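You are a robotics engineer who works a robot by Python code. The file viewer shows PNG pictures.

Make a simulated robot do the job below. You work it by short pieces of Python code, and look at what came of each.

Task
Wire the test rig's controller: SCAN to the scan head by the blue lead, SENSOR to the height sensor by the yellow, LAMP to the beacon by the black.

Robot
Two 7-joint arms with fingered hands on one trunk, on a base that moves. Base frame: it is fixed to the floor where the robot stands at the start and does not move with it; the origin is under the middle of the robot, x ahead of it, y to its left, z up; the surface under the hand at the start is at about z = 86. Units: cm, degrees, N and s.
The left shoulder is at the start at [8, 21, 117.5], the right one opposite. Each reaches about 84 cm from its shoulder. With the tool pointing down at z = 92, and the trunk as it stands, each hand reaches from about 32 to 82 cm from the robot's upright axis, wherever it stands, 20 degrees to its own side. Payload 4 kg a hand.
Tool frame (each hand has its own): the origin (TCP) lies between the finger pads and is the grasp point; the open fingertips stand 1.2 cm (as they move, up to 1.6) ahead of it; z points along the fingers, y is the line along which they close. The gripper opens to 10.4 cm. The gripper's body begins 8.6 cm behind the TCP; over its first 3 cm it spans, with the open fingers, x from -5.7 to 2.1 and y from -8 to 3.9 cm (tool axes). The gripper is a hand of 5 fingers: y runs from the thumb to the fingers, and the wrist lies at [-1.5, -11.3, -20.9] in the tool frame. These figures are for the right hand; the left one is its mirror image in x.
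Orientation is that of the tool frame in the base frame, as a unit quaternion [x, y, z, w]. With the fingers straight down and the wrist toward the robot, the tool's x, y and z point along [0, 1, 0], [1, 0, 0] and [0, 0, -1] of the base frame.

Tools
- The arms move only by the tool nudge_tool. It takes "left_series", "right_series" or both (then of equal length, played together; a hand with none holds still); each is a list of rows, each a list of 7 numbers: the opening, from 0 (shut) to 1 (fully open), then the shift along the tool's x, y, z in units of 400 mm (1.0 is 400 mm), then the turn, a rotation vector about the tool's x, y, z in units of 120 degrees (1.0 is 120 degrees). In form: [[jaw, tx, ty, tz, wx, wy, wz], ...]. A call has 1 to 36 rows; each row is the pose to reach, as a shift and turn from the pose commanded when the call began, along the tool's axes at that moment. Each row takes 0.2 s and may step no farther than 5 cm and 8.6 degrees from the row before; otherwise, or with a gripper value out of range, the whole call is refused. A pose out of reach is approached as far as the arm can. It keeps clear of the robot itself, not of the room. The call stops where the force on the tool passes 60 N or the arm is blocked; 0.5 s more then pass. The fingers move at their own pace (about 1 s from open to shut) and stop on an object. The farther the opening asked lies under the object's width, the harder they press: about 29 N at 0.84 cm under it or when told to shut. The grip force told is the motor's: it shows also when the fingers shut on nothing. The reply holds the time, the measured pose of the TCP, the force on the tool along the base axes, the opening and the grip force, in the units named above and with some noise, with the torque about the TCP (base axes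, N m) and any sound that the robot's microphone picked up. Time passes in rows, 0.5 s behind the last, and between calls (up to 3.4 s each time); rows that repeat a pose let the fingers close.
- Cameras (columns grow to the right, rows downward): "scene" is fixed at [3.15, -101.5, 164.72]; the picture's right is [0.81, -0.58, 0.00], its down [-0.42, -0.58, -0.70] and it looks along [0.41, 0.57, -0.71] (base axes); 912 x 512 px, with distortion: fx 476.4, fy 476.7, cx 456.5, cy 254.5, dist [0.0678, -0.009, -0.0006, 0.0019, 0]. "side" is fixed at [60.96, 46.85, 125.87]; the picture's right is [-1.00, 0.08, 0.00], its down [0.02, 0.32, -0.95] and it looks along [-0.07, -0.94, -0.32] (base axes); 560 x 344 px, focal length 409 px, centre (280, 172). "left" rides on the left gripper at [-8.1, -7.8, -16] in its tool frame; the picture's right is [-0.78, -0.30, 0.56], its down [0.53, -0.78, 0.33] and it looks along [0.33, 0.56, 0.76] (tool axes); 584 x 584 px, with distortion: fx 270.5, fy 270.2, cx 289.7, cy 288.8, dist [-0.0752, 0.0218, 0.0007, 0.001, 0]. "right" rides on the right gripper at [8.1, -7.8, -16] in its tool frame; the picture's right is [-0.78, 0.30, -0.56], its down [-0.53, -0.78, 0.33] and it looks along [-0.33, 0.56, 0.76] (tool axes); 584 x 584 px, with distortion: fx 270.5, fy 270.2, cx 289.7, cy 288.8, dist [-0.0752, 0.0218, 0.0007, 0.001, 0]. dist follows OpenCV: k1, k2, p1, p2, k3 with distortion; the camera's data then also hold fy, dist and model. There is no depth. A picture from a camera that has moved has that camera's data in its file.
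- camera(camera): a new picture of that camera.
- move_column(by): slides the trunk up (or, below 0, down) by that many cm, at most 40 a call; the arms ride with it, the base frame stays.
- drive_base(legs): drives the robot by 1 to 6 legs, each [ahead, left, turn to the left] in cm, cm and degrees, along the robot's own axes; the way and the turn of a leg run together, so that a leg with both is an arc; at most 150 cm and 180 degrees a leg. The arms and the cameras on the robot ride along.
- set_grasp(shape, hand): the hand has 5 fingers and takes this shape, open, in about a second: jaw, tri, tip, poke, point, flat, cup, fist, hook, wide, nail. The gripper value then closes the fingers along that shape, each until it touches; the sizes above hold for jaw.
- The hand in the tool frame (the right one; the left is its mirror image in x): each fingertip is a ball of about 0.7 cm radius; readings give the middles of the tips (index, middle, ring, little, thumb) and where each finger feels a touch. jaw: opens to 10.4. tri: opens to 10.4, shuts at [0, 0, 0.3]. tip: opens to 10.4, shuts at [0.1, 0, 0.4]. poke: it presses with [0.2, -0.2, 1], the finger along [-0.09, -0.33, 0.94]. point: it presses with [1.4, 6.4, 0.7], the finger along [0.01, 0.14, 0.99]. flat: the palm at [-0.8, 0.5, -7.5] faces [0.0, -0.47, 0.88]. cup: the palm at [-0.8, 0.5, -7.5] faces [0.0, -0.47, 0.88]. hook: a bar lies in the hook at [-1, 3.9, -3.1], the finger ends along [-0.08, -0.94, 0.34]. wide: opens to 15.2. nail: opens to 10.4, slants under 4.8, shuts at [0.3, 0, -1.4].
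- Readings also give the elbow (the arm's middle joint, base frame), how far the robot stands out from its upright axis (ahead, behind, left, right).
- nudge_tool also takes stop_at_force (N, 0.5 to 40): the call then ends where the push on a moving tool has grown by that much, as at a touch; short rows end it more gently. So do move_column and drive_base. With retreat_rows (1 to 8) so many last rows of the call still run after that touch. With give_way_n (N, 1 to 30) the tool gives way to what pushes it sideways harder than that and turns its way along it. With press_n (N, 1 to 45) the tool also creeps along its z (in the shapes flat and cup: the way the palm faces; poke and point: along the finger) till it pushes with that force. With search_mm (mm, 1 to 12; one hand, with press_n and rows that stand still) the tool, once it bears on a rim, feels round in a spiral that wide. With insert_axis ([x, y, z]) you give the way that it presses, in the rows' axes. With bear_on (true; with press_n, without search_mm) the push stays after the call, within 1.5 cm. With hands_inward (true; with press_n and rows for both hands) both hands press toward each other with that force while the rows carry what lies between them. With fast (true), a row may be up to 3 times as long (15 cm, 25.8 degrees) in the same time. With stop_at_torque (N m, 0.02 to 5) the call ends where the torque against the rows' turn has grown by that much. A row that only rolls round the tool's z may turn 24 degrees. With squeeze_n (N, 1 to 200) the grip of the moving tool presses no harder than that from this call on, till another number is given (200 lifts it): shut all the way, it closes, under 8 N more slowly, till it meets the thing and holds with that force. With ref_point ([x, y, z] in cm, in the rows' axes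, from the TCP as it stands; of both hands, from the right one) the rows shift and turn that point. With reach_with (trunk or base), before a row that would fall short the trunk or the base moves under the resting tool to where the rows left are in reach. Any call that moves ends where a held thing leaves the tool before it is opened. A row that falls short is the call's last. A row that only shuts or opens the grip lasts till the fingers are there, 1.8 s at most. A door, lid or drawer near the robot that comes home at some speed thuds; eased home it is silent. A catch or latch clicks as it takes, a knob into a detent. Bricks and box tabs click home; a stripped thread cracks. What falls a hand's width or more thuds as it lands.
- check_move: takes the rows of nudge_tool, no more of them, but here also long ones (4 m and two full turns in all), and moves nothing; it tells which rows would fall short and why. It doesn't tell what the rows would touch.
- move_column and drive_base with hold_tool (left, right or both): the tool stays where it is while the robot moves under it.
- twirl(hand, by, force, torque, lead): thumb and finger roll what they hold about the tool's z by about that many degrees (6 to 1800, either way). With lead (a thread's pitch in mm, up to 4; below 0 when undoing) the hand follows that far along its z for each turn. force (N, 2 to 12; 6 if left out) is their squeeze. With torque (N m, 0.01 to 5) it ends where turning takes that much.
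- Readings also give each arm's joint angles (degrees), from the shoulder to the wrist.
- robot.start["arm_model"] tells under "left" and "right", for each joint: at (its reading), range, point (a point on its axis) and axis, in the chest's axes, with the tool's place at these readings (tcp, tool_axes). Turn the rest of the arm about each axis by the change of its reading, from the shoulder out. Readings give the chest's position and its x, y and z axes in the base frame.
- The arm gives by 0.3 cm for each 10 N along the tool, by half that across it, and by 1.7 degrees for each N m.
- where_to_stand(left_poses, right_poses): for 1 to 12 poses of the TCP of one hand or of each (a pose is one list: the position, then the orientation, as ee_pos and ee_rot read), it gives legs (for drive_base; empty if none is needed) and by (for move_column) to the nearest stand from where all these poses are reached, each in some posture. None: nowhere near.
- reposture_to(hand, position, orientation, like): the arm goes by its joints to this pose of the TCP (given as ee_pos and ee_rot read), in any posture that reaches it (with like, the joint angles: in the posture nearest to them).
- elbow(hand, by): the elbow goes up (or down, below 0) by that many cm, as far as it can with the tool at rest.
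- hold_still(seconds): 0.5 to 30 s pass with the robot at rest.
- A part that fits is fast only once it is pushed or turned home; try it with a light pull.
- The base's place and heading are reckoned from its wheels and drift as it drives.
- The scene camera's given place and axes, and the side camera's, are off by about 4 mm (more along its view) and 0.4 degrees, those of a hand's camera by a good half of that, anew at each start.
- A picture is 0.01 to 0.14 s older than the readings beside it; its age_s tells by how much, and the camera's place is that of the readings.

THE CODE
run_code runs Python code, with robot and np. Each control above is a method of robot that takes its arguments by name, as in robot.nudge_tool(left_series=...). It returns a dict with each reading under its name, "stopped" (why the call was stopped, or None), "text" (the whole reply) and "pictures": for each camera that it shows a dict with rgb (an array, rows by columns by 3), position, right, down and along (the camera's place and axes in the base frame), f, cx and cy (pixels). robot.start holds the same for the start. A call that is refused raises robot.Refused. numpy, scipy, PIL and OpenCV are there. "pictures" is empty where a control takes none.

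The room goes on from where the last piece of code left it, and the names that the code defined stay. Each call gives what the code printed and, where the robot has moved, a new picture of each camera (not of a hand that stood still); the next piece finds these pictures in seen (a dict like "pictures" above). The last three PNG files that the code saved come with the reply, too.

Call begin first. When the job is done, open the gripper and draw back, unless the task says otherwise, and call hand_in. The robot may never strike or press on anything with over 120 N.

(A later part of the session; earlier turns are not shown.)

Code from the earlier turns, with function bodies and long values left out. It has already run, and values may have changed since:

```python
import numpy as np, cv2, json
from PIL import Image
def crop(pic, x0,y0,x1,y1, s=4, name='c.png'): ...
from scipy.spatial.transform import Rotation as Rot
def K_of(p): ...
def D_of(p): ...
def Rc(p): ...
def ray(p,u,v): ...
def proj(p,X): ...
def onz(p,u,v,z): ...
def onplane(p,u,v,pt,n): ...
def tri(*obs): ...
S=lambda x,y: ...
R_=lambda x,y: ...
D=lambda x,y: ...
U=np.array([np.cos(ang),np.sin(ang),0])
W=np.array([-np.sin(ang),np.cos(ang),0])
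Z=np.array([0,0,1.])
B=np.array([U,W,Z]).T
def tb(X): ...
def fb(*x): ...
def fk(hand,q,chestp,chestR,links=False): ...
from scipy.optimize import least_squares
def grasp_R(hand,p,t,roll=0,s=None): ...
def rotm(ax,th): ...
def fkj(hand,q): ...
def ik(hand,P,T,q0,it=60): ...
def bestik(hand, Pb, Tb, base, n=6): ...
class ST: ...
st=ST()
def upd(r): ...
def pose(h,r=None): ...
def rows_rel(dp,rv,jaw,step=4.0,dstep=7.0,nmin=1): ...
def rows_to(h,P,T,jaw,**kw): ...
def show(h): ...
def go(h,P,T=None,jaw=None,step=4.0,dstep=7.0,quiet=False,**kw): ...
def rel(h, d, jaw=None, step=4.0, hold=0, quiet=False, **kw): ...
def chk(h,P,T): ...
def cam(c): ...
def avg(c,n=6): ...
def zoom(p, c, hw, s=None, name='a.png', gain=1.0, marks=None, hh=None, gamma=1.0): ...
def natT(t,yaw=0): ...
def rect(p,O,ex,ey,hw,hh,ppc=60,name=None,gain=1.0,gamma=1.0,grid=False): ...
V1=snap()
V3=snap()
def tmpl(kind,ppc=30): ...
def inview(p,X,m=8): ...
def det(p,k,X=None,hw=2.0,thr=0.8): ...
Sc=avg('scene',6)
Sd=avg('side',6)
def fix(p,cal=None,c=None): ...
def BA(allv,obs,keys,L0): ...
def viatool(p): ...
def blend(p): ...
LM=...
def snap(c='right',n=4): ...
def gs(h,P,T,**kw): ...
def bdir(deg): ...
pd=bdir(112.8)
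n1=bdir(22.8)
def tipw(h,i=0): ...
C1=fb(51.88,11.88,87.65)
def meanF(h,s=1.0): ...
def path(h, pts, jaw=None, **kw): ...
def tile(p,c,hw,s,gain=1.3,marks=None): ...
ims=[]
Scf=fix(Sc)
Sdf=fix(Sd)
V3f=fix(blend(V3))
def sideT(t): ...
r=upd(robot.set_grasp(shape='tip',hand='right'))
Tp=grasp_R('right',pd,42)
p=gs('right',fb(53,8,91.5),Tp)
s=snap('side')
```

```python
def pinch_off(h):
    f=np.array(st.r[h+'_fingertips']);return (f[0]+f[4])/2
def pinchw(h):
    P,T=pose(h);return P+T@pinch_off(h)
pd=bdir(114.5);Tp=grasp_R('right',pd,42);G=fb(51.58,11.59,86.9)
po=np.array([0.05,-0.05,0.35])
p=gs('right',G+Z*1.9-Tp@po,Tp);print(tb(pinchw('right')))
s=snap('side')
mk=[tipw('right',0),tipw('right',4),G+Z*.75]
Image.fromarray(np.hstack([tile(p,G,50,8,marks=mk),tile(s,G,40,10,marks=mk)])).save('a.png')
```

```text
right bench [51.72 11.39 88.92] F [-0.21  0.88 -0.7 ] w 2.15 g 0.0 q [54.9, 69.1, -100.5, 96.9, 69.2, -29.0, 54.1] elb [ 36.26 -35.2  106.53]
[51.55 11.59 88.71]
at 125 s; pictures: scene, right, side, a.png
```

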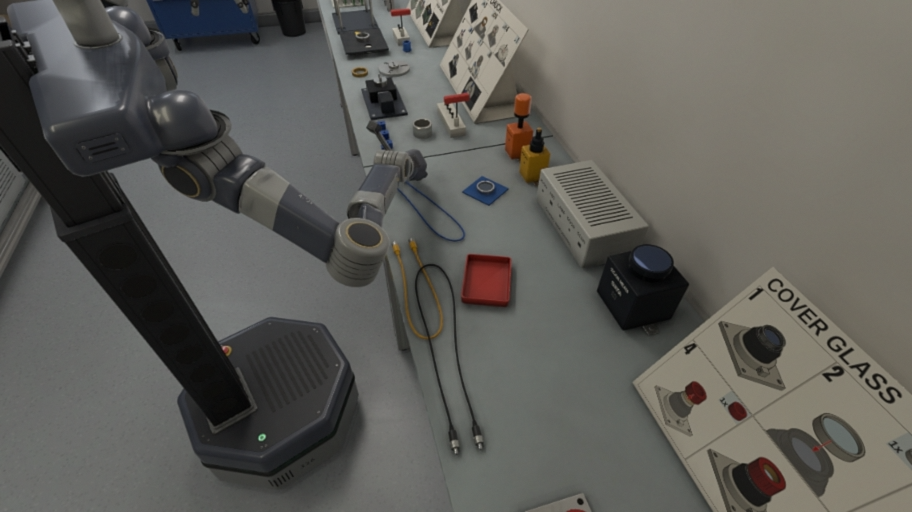

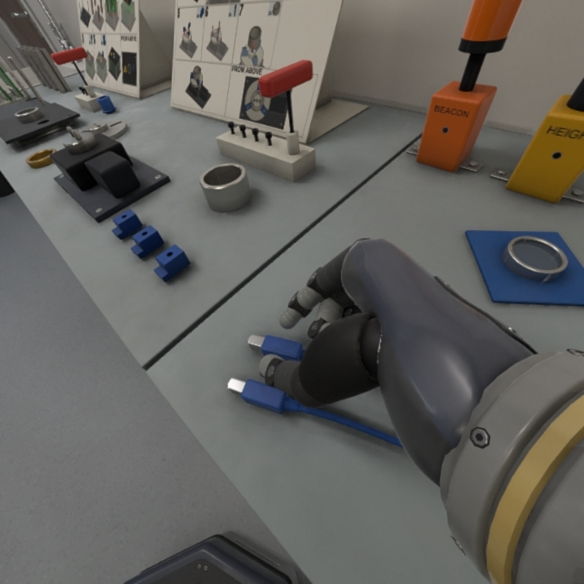

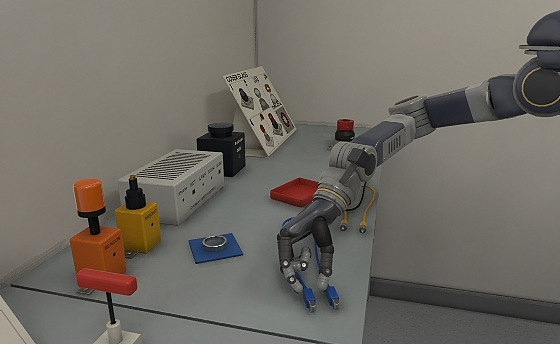

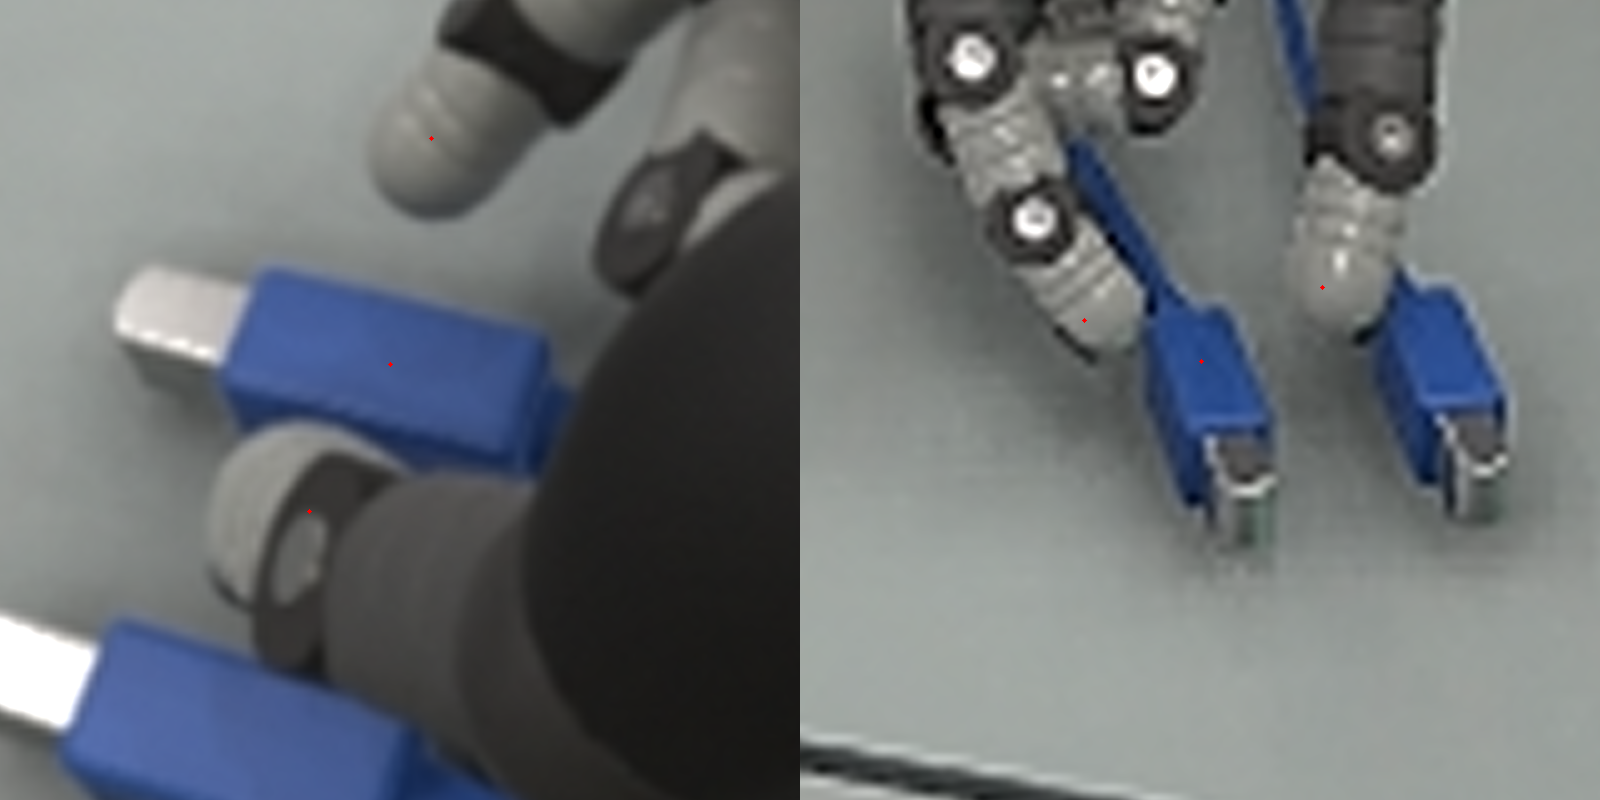

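```python
r=path('right',[-Z*0.1*k for k in range(1,22)],stop_at_force=2.5)
print(meanF('right'),tb(pinchw('right')),st.r['right_fingertips']);print([l for l in st.r['text'].split('\n') if l.startswith('right') and ('touch' in l or 'feel' in l)])
p=snap();s=snap('side');mk=[tipw('right',0),tipw('right',4),G+Z*.75]
Image.fromarray(np.hstack([tile(p,G,50,8,marks=mk),tile(s,G,40,10,marks=mk)])).save('a.png')
```

```text
STOPPED: stopped in row 21 (right hand): the force on the tool changed by as much as was asked; the commanded pose now lies on the row's line, as far along as the tool got
[ 0.45 -0.11  1.62] [51.76 11.57 86.89] [[0.07, 1.82, 0.4], [-0.9, -0.35, -4.67], [-2.42, -0.65, -5.48], [-3.67, -0.83, -6.08], [0.11, -1.88, 0.3]]
['right_touch: [-, -, -, -, [-0.49, -2.09, 1.07]]']
at 131 s; pictures: scene, right, side, a.png
```

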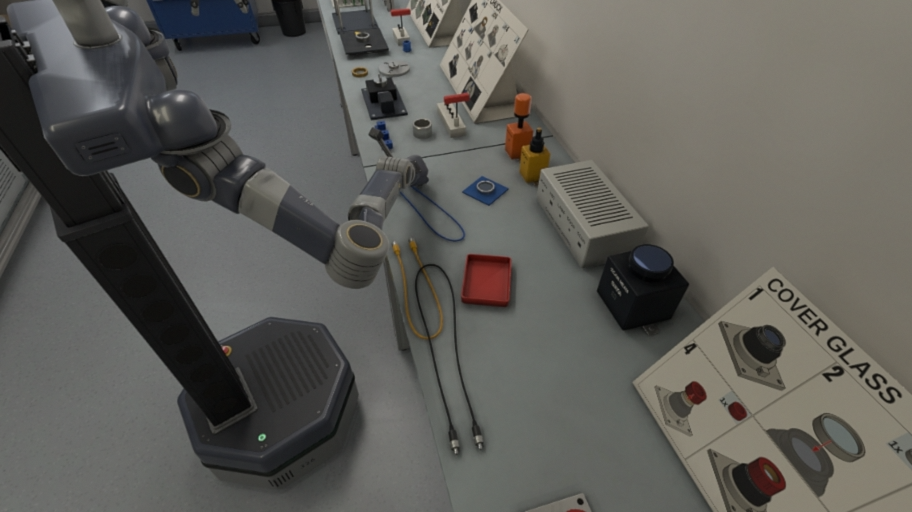

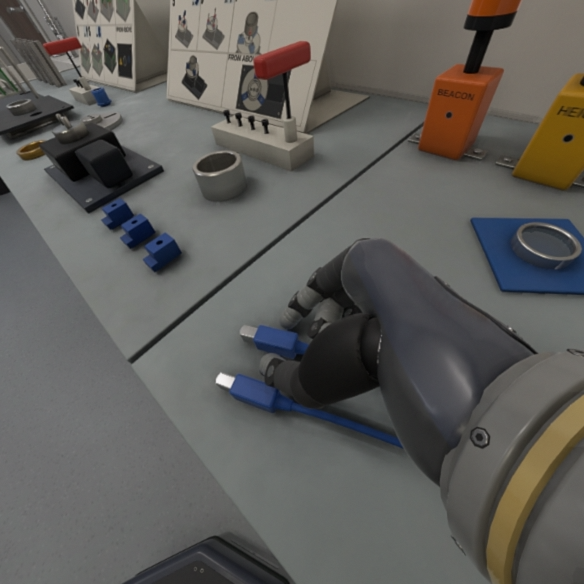

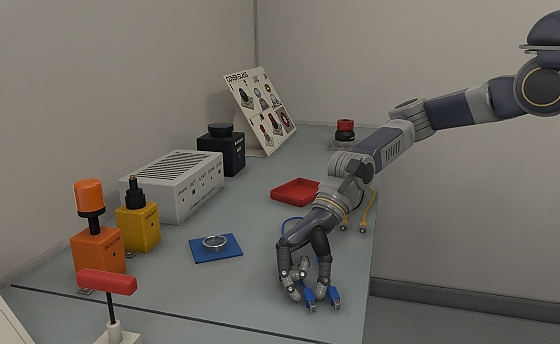

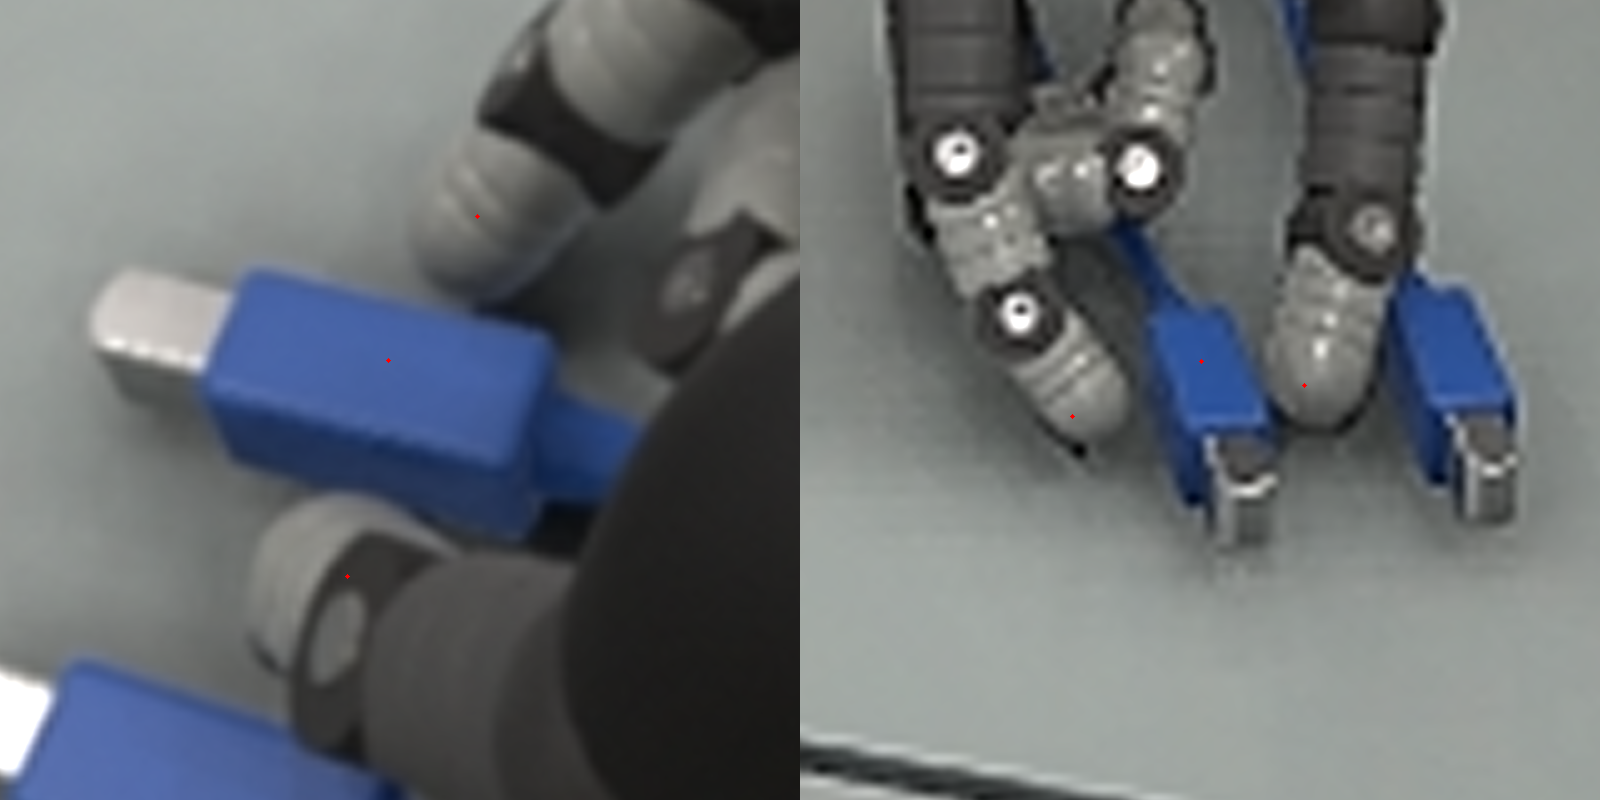

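```python
def grip(h,jaw,n=3,**kw):
    st.jaw[h]=jaw;r=upd(robot.nudge_tool(**{h+'_series':[[jaw,0,0,0,0,0,0]]*n},**kw))
    print('w',r[h+'_width'],'g',r[h+'_gripper_force'],'tips',r[h+'_fingertips'][0],r[h+'_fingertips'][1],r[h+'_fingertips'][4],'touch',r.get(h+'_touch'),'F',tb(r.get(h+'_mean force',r[h+'_wrist_force'])));return r
rel('right',[0,0,0.15],quiet=True)
grip('right',0,n=6,squeeze_n=6)
grip('right',0,n=4,squeeze_n=30)
p=snap();s=snap('side');mk=[tipw('right',0),tipw('right',4),G+Z*.75]
Image.fromarray(np.hstack([tile(p,G,50,8,marks=mk),tile(s,G,40,10,marks=mk)])).save('a.png')
```

```text
w 0.95 g 6.5 tips [0.09, 1.17, 0.42] [-0.8, -0.29, -5.61] [-0.07, -1.2, 0.32] touch [[0.12, 0.71, 0.41], None, None, None, [-0.02, -0.6, 0.21]] F [-0.02  0.06  0.33]
w 0.88 g 28.7 tips [0.07, 1.06, 0.43] [-0.79, -0.18, -5.77] [0.06, -1.05, 0.23] touch [[0.15, 0.8, 0.33], None, None, None, [0.06, -0.61, 0.33]] F [-0.08  0.12  0.12]
at 135 s; pictures: scene, right, side, a.png
```

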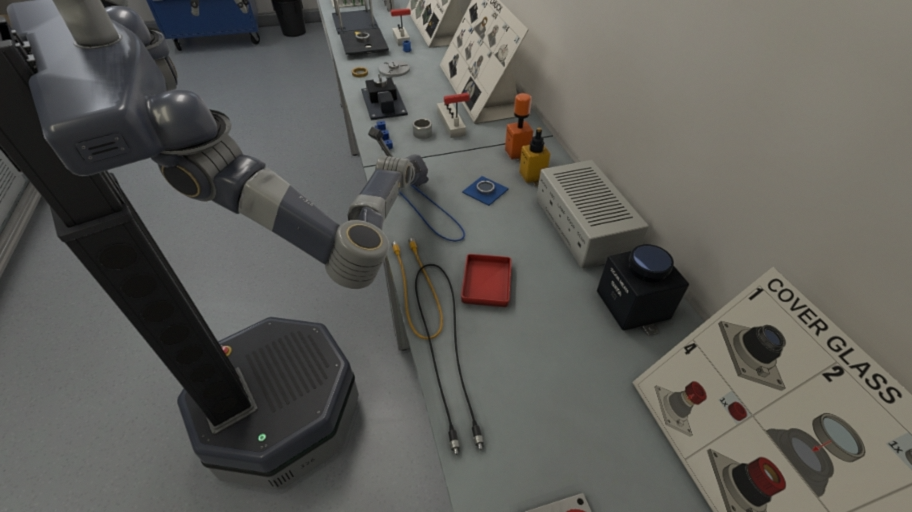

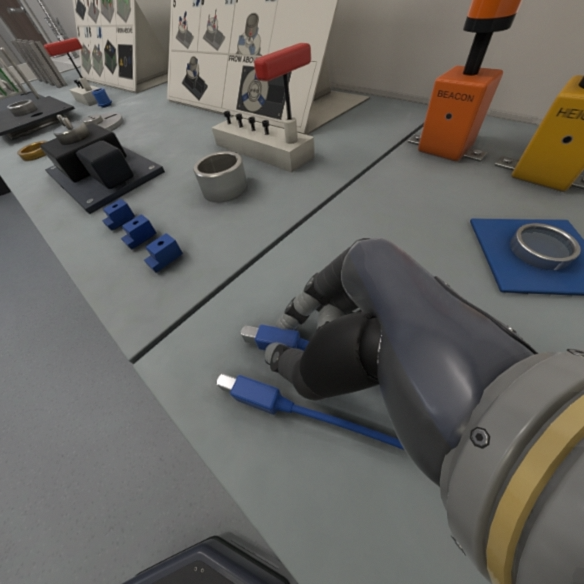

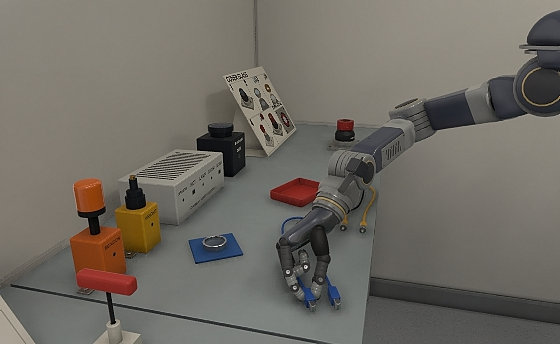

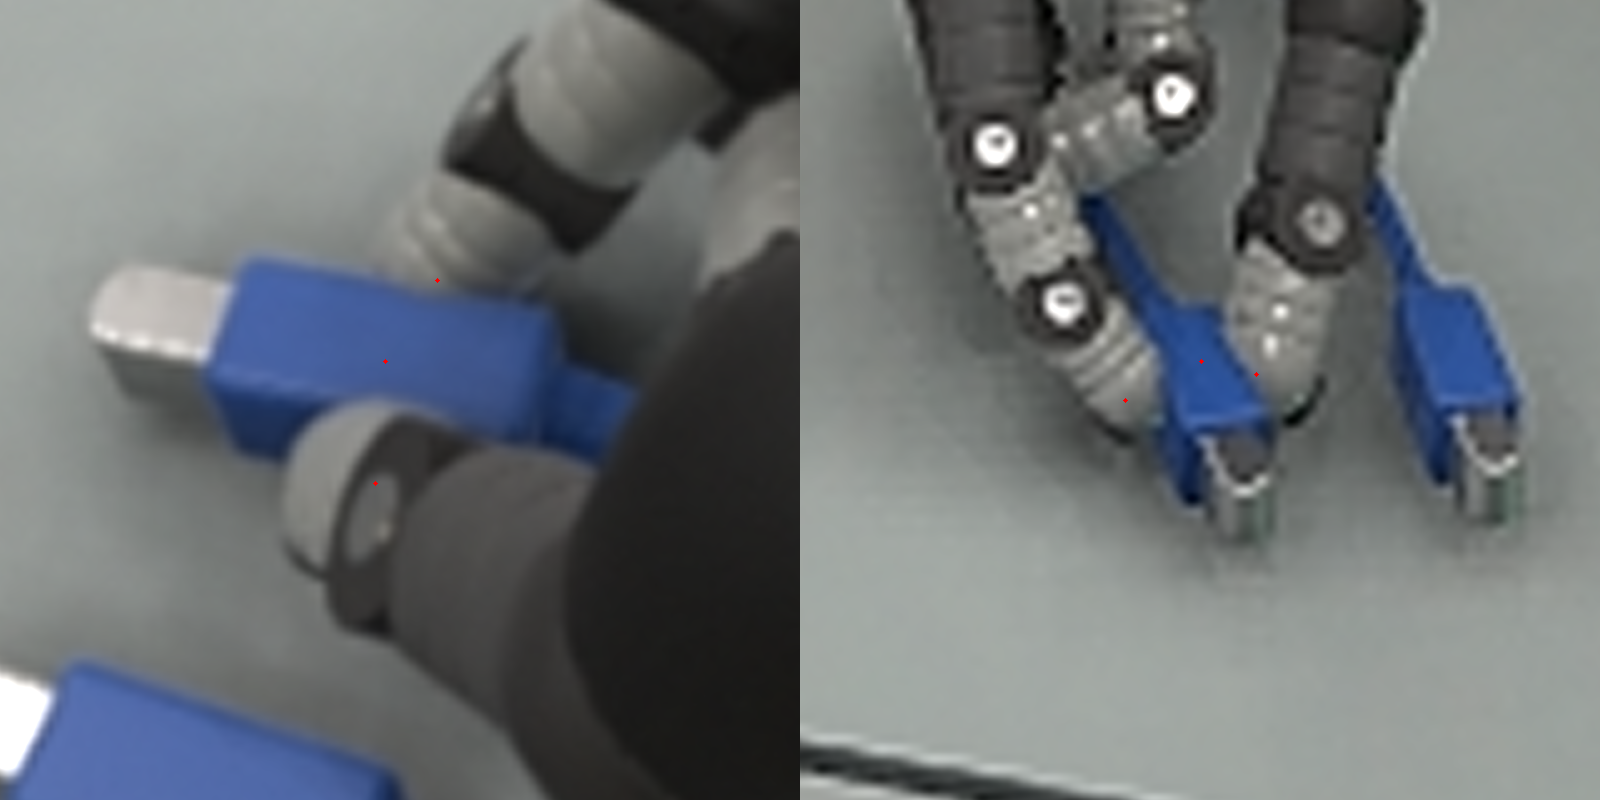

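```python
def boxE(x0,x1,hy,hz):
    c=np.array([[x,y,z] for x in(x0,x1) for y in(-hy,hy) for z in(-hz,hz)]);E=[(i,j) for i in range(8) for j in range(i+1,8) if bin(i^j).count('1')==1];return [(c[i],c[j]) for i,j in E]
# plug frame: origin at the middle of the body's front face, x forward, y across the thin way, z across the wide way
BLUE=boxE(-2.8,0,.625,.8)+boxE(0,1.3,.41,.59)
def tile2(p,c,hw,s,segs=(),gain=1.3,marks=None,col=(255,60,60)):
    im=np.ascontiguousarray(tile(p,c,hw,s,gain,marks));c=np.array(c,float);c=proj(p,c) if len(c)==3 else c;o=np.round(c)-hw
    for a,b in segs:
        A=(proj(p,a)-o)*s;Bq=(proj(p,b)-o)*s;cv2.line(im,tuple(np.round(A*4).astype(int).tolist()),tuple(np.round(Bq*4).astype(int).tolist()),col,1,cv2.LINE_AA,2)
    return im
def segs(model,O,Rm): return [(O+Rm@a,O+Rm@b) for a,b in model]
Og=fb(51.58,11.59,86.85)+pd*1.4+bdir(24.5)*0.05;Rg=np.array([pd,np.cross(Z,pd),Z]).T
P_,T_=pose('right');plug=[T_.T@(Og-P_),T_.T@Rg];print(plug)
def plugw(h='right',p=None):
    P,T=pose(h);return P+T@plug[0],T@plug[1]
im0=tile2(p,Og,45,9,segs(BLUE,*plugw()))
rel('right',[0,0,2],step=0.5,quiet=True);rel('right',[0,0,8],step=1.5);print(meanF('right'))
p=snap();im1=tile2(p,plugw()[0],45,9,segs(BLUE,*plugw()))
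Image.fromarray(np.hstack([im0,im1])).save('a.png')
```

```text
[array([ 0.98, -0.07,  1.54]), array([[ 0.74,  0.  ,  0.67],
       [-0.  , -1.  ,  0.  ],
       [ 0.67, -0.  , -0.74]])]
right bench [51.72 11.29 97.33] F [ 0.03  0.22 -0.4 ] w 0.9 g 29.0 q [54.6, 78.2, -91.5, 102.0, 76.5, -37.3, 57.9] elb [ 37.44 -35.78 110.86]
[-0.17 -0.09 -0.12]
at 139 s; pictures: scene, right, side, a.png
```

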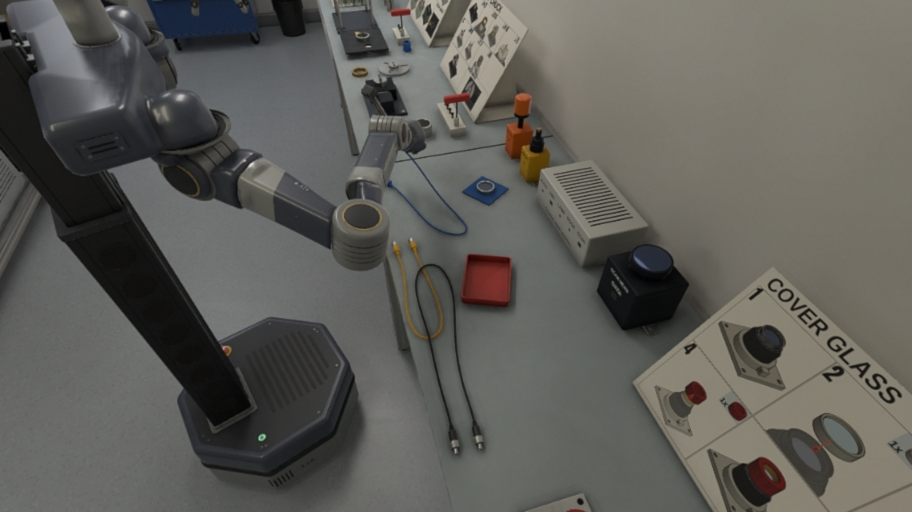

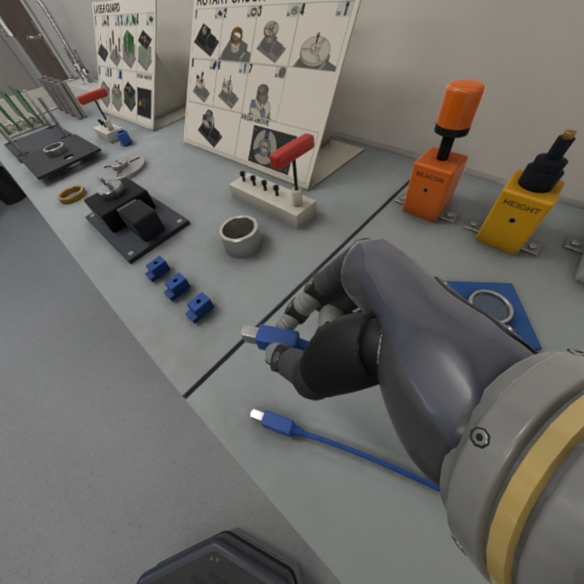

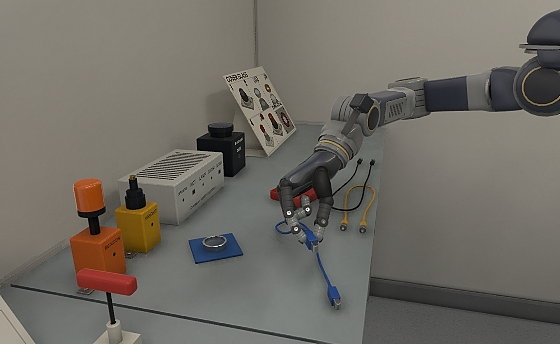

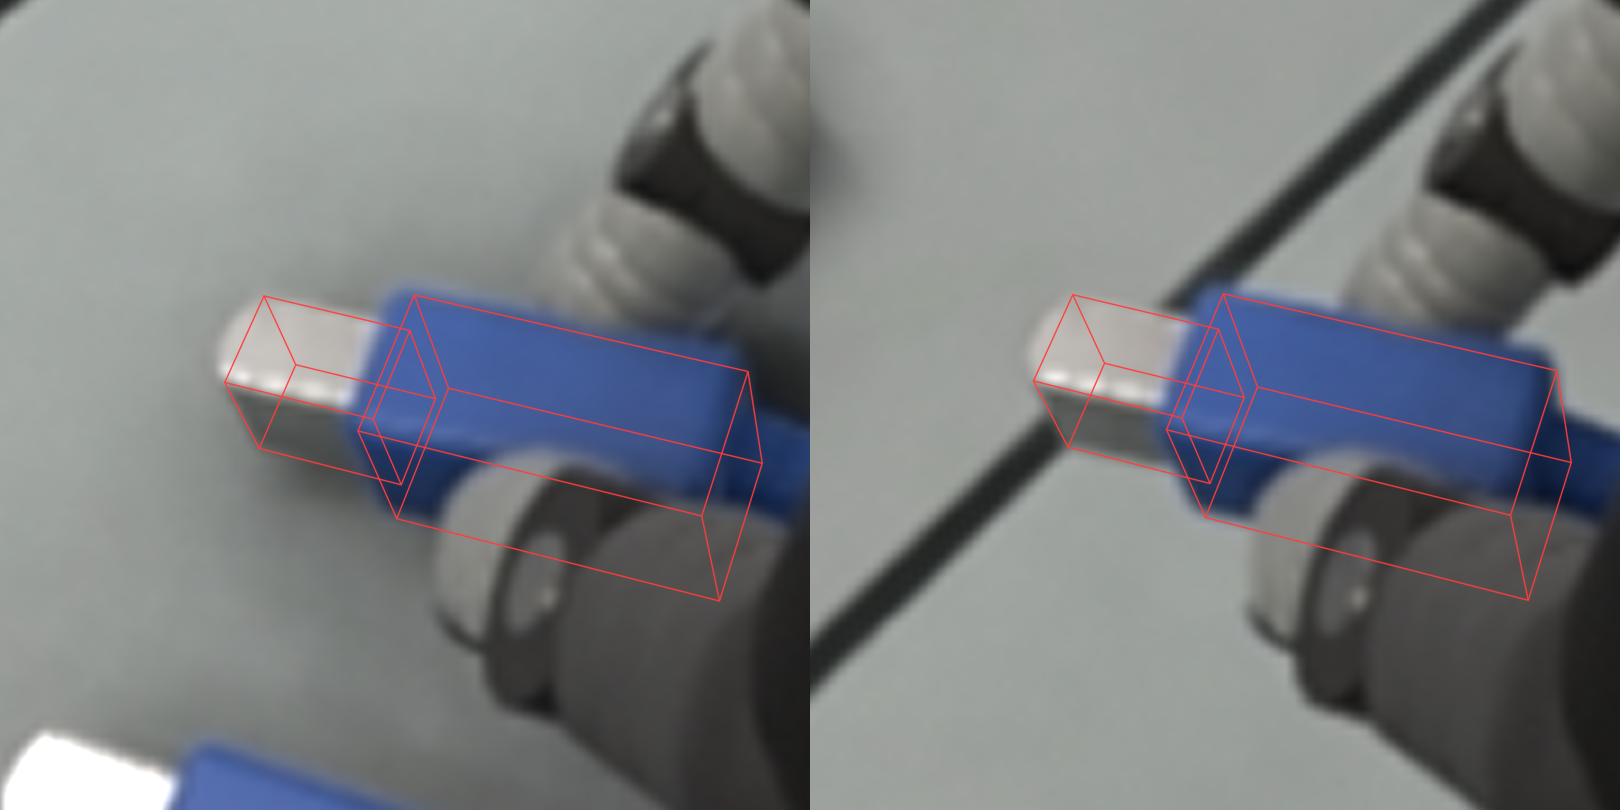

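```python
def T_for_plug(Rp): return Rp@plug[1].T
def blueR(d,roll=90): return rotm(d,np.radians(roll))@np.array([d,np.cross(Z,d),Z]).T
Tm=T_for_plug(blueR(bdir(70),40));Te=T_for_plug(blueR(bdir(19.5),90))
chk('right',fb(55,8,102),Tm)
go('right',fb(55,8,102),Tm,step=2,dstep=4)
chk('right',fb(58,8,102),Te)
```

```text
every row is in reach
right fingertips at the last pose, as now bent (base frame): [[55.4, -11.0, 101.2], [53.5, -15.7, 105.1], [51.9, -16.6, 104.8], [50.9, -17.3, 104.5], [54.0, -10.1, 102.6]]
right bench [ 55.22   7.96 101.89] F [-0.17  0.79  0.5 ] w 0.9 g 29.1 q [50.3, 90.4, -82.6, 95.2, 89.0, -64.9, 111.7] elb [ 39.3  -33.8  116.67]
   err 0.25 cm 0.1 deg
every row is in reach
right fingertips at the last pose, as now bent (base frame): [[57.6, -11.5, 101.0], [52.8, -15.5, 102.4], [51.0, -14.9, 102.7], [49.8, -14.4, 102.8], [57.4, -11.6, 103.2]]
at 142 s; pictures: scene, right, side
```

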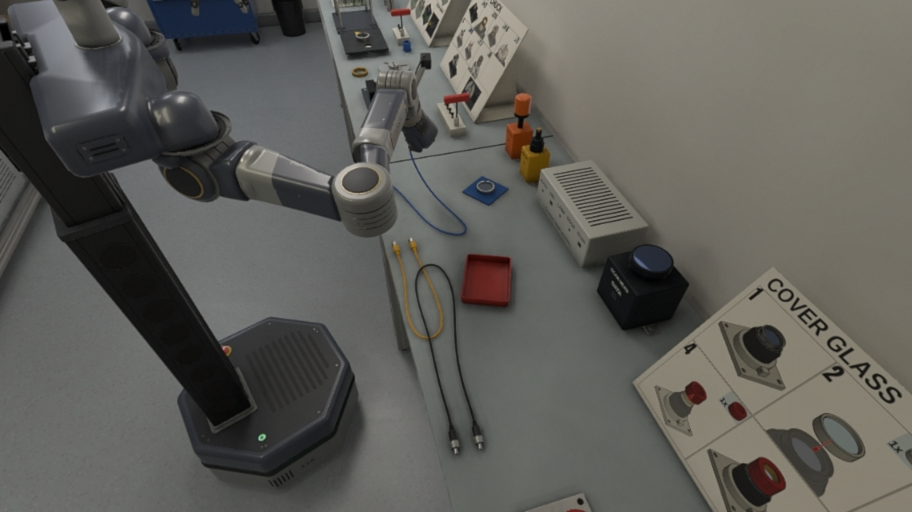

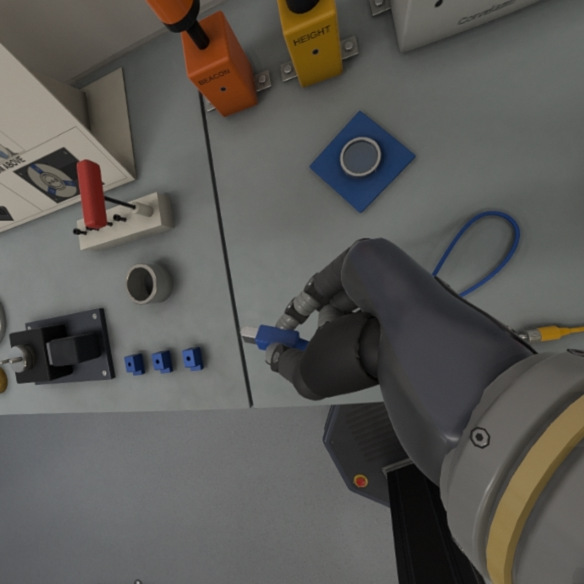

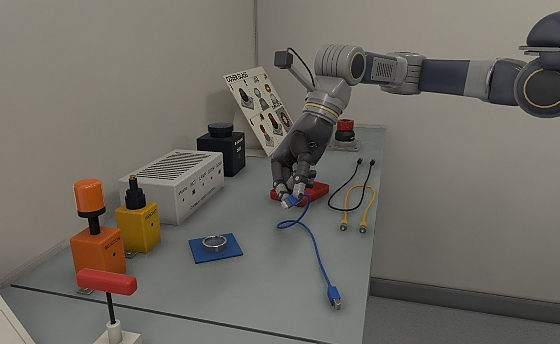

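```python
def ikfrom(hand,Pb,Tb,base,q0=None):
    Rb=rotm(Z,np.radians(base[2]));c=np.array([base[0],base[1],base[3]]);q0=st.r[hand+'_joint angles'] if q0 is None else q0
    q,e,m,ps=ik(hand,Rb.T@(np.array(Pb)-c),Rb.T@Tb,q0);return q.round(),round(e,2),round(m),(Rb@ps[3]+c).round()
print(ikfrom('right',[58,8,102],B.T@Te,(0,0,19.5,116.5)))
Ti=T_for_plug(blueR(U,90))
for base in [(15,-15,0,116.5),(15,-22,0,116.5),(12,-15,0,116.5),(15,-15,-10,116.5)]:
    for b in (-30,-45): print(base,b,ikfrom('right',[82,b,91],B.T@Ti,base))
go('right',fb(58,8,102),Te,step=2,dstep=4)
```

```text
(array([ 51.,  52., -60., 101.,  69., -70., 162.]), np.float64(0.0), 10, array([ 33., -31.,  97.]))
(15, -15, 0, 116.5) -30 (array([ 47.,  61., -78.,  69.,  92., -45., 137.]), np.float64(0.0), 35, array([ 39., -56., 102.]))
(15, -15, 0, 116.5) -45 (array([ 53.,  62., -68.,  52., 103., -61., 112.]), np.float64(0.0), 50, array([ 37., -58., 102.]))
(15, -22, 0, 116.5) -30 (array([ 38.,  55., -71.,  71.,  76., -46., 149.]), np.float64(0.0), 23, array([ 41., -59.,  99.]))
(15, -22, 0, 116.5) -45 (array([ 52.,  61., -74.,  62.,  99., -53., 124.]), np.float64(0.0), 48, array([ 37., -64., 102.]))
(12, -15, 0, 116.5) -30 (array([ 41.,  63., -75.,  60.,  95., -46., 132.]), np.float64(0.0), 40, array([ 39., -54., 102.]))
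(12, -15, 0, 116.5) -45 (array([ 46.,  64., -64.,  41., 103., -63., 108.]), np.float64(0.0), 39, array([ 37., -56., 103.]))
(15, -15, -10, 116.5) -30 (array([ 28.,  63., -75.,  58.,  95., -45., 133.]), np.float64(0.0), 39, array([ 39., -55., 103.]))
(15, -15, -10, 116.5) -45 (array([ 34.,  65., -63.,  41., 103., -62., 109.]), np.float64(0.0), 39, array([ 37., -57., 103.]))
right bench [ 57.89   7.95 102.11] F [-0.1   0.28  0.5 ] w 0.73 g 29.2 q [60.0, 73.2, -83.5, 102.3, 83.5, -47.3, 169.6] elb [ 35.27 -37.21 108.14]
   err 0.17 cm 0.4 deg
at 146 s; pictures: scene, right, side
```

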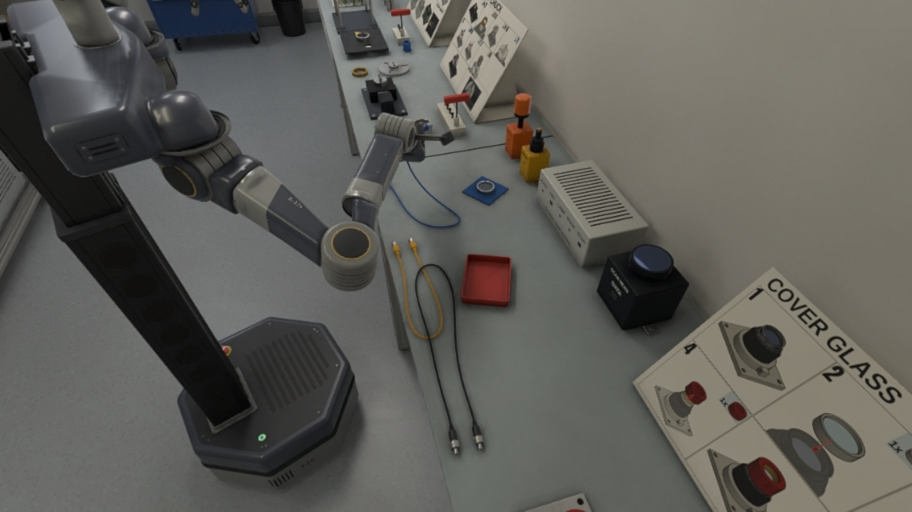

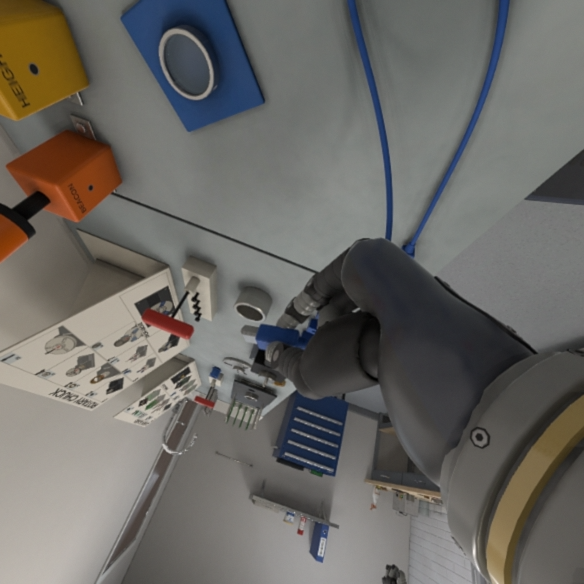

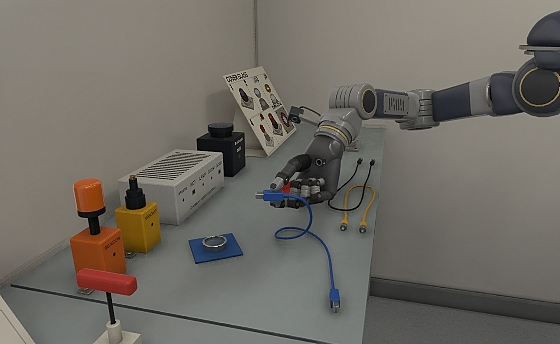

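```python
r=upd(robot.drive_base(legs=[[0,0,-19.9],[14,-13,0]]));print(r['robot x, y, heading']);show('right');show('left')
```

```text
[8.68, -16.28, -20.3]
right bench [ 70.71 -25.69 102.22] F [ 0.59 -1.06 -0.4 ] w 0.73 g 28.6 q [59.9, 73.2, -83.5, 102.3, 83.5, -47.3, 169.6] elb [ 33.32 -59.87 108.16]
left bench [ 46.1   28.11 118.82] F [-0.29  0.22  0.2 ] w 10.39 g 0.1 q [95.3, 90.1, -34.1, 96.3, 108.2, -108.8, -8.3] elb [ 18.74  37.61 115.11]
at 149 s; pictures: scene, right, left, side
```

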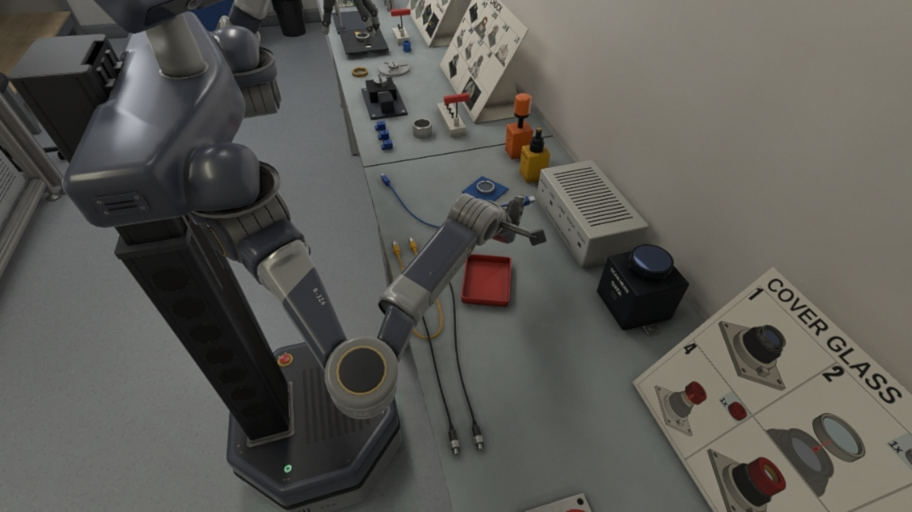

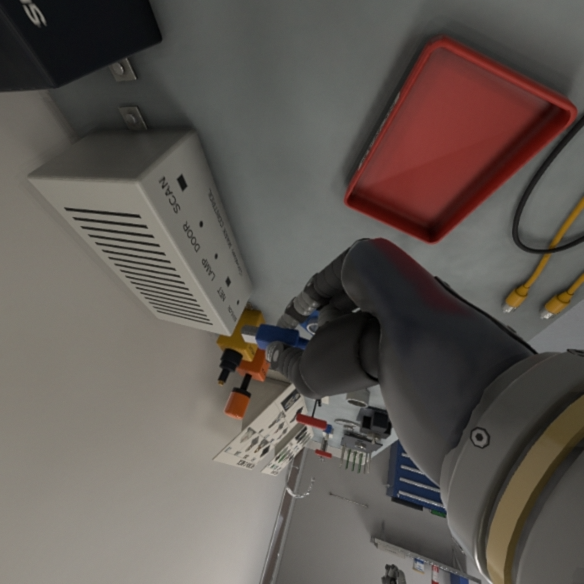

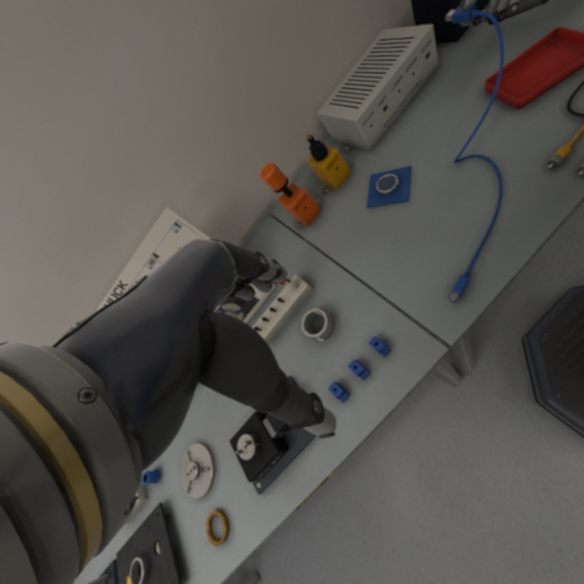

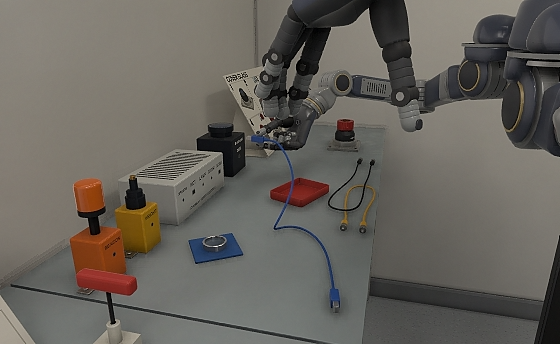

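```python
ODO=[np.eye(3),np.zeros(3)]   # true = R odom + t
def pose(h,r=None):
    r=r or st.r; return ODO[0]@np.array(r[h+'_ee_pos'],float)+ODO[1],ODO[0]@Rot.from_quat(r[h+'_ee_rot']).as_matrix()
def snap(c='right',n=4):
    p=avg(c,n);p['cam']=c
    if c in('right','left'):
        p['position']=ODO[0]@p['position']+ODO[1]
        for k in('right','down','along'): p[k]=ODO[0]@p[k]
        p['tool']=pose(c)
    return fix(blend(p))
def dets(p,thr=0.9,keys=None):
    out={}
    for k in (keys or LM):
        d=det(p,k,thr=thr if k!='DATA' else 0.78)
        if d: out[k]=d[0]
    return out
def moved(p,Rm,t):
    q=dict(p);q['position']=Rm@p['position']+t
    for k in('right','down','along'): q[k]=Rm@p[k]
    if 'tool' in p: q['tool']=(Rm@p['tool'][0]+t,Rm@p['tool'][1])
    q.pop('fixed',None);q.pop('raw',None);return q
def register(ps,keys=None):
    ds=[dets(p,keys=keys) for p in ps];c=fb(84,-15,0)
    def tf(x): Rm=rotm(Z,np.radians(x[2]));return Rm,c-Rm@c+fb(x[0],x[1],x[3])
    def res(x): return np.concatenate([(proj(moved(p,*tf(x)),LM[k])-uv) for p,d in zip(ps,ds) for k,uv in d.items()]+[[x[3]*10,x[2]*0.3]])
    s=least_squares(res,np.zeros(4),loss='soft_l1');Rm,t=tf(s.x);print('reg',s.x,'rms',res(s.x).std(),[list(d) for d in ds])
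    ODO[1]=Rm@ODO[1]+t;ODO[0]=Rm@ODO[0]
r=upd(robot.set_grasp(shape='fist',hand='left'))
go('left',fb(62,8,114),natT(0))
L1=gs('left',fb(66,4,108),natT(0));R1=snap()
register([L1,R1]);show('right')
```

```text
left bench [ 61.89   7.78 114.14] F [ 0.33 -0.94  0.  ] w 0.0 g 0.0 q [54.7, 99.8, -55.8, 104.0, 79.2, -96.8, 48.3] elb [ 38.06  32.6  120.99]
   err 0.28 cm 0.5 deg
left bench [ 66.06   4.14 108.07] F [ 0.66  0.23 -0.9 ] w 0.0 g 0.1 q [46.2, 94.3, -66.9, 101.6, 68.1, -90.5, 53.0] elb [ 41.59  30.59 118.3 ]
reg [-0.05  0.33  0.5   0.04] rms 0.23612223261494497 [['SENSOR', 'NET', 'LAMP', 'DOOR', 'SCAN', 'HEIGHT'], ['SENSOR', 'NET', 'LAMP', 'DOOR', 'SCAN']]
right bench [ 70.56 -25.48 102.32] F [0.09 0.35 0.  ] w 0.72 g 28.9 q [60.1, 73.3, -83.4, 102.6, 83.4, -47.4, 169.8] elb [ 33.37 -60.03 107.93]
at 155 s; pictures: scene, left, side
```

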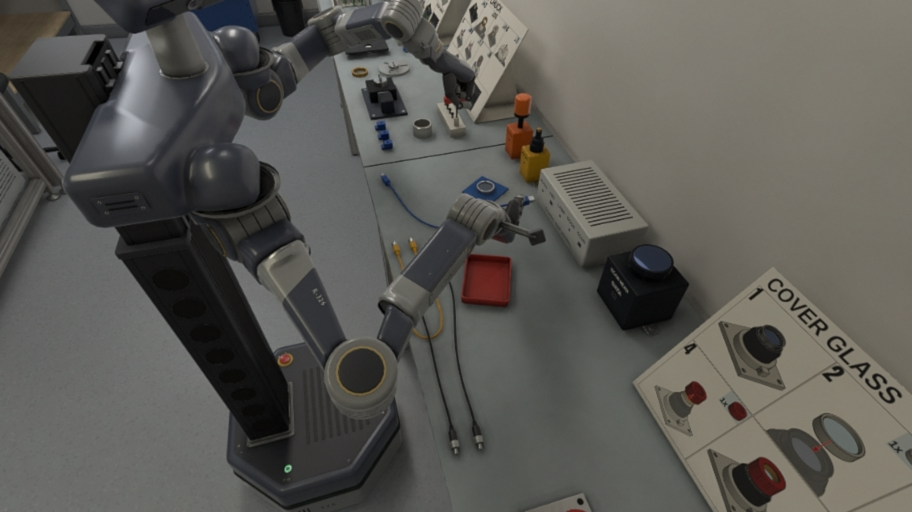

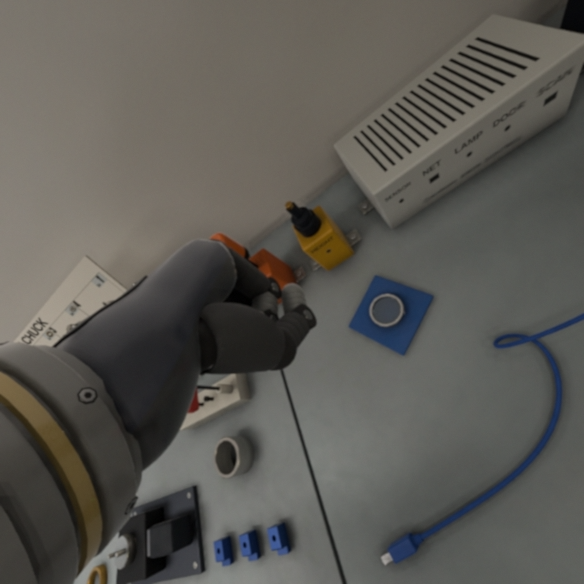

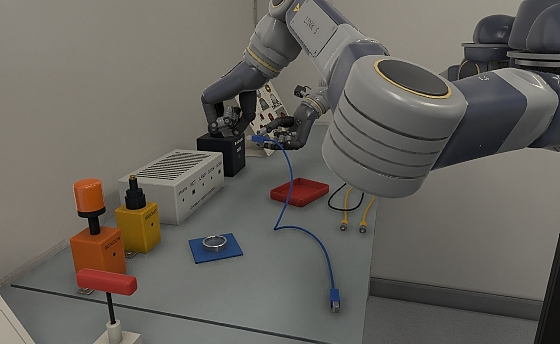

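```python
def goplug(h,O,Rp,**kw):
    T=Rp@plug[1].T;return go(h,np.array(O)-T@plug[0],T,**kw)
Rb=blueR(U,90)
goplug('right',LM['SCAN']-U*3.3+Z*8,Rb,step=1.5,dstep=3)
goplug('right',LM['SCAN']-U*3.3+Z*2,Rb,step=1,dstep=3,stop_at_force=6);print(meanF('right'))
Lp=gs('left',fb(74,-16,100),natT(0));Rp_=snap()
O,Rm=plugw();sg=segs(BLUE,O,Rm)
Image.fromarray(np.hstack([tile2(Lp,O,40,10,sg,gain=1.6,marks=[LM['SCAN']]),tile2(Rp_,O,50,8,sg,marks=[LM['SCAN']])])).save('a.png')
```

```text
right bench [ 78.91 -30.38  98.82] F [ 0.38  0.13 -0.1 ] w 0.72 g 29.4 q [52.7, 69.9, -78.7, 78.6, 94.7, -49.8, 145.5] elb [ 36.63 -57.9  106.15]
   err 0.25 cm 0.2 deg
right bench [ 78.51 -30.41  92.92] F [ 0.96 -0.61 -0.3 ] w 0.72 g 29.0 q [53.0, 63.1, -81.5, 75.6, 93.1, -46.0, 139.0] elb [ 35.13 -56.88 103.04]
   err 0.27 cm 0.2 deg
[ 0.05 -0.01 -0.33]
left bench [ 74.33 -16.22  99.9 ] F [ 0.07 -0.19 -0.4 ] w 0.0 g 0.0 q [6.5, 90.4, -82.0, 70.3, 54.1, -81.5, 64.4] elb [ 51.38  12.71 116.99]
   err 0.41 cm 0.5 deg
left bench [ 74.35 -16.2   99.89] F [ 0.13 -0.38 -0.3 ] w 0.0 g 0.1 q [6.6, 90.4, -81.9, 70.4, 54.0, -81.3, 64.5] elb [ 51.35  12.87 116.75]
at 164 s; pictures: scene, right, left, side, a.png
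```

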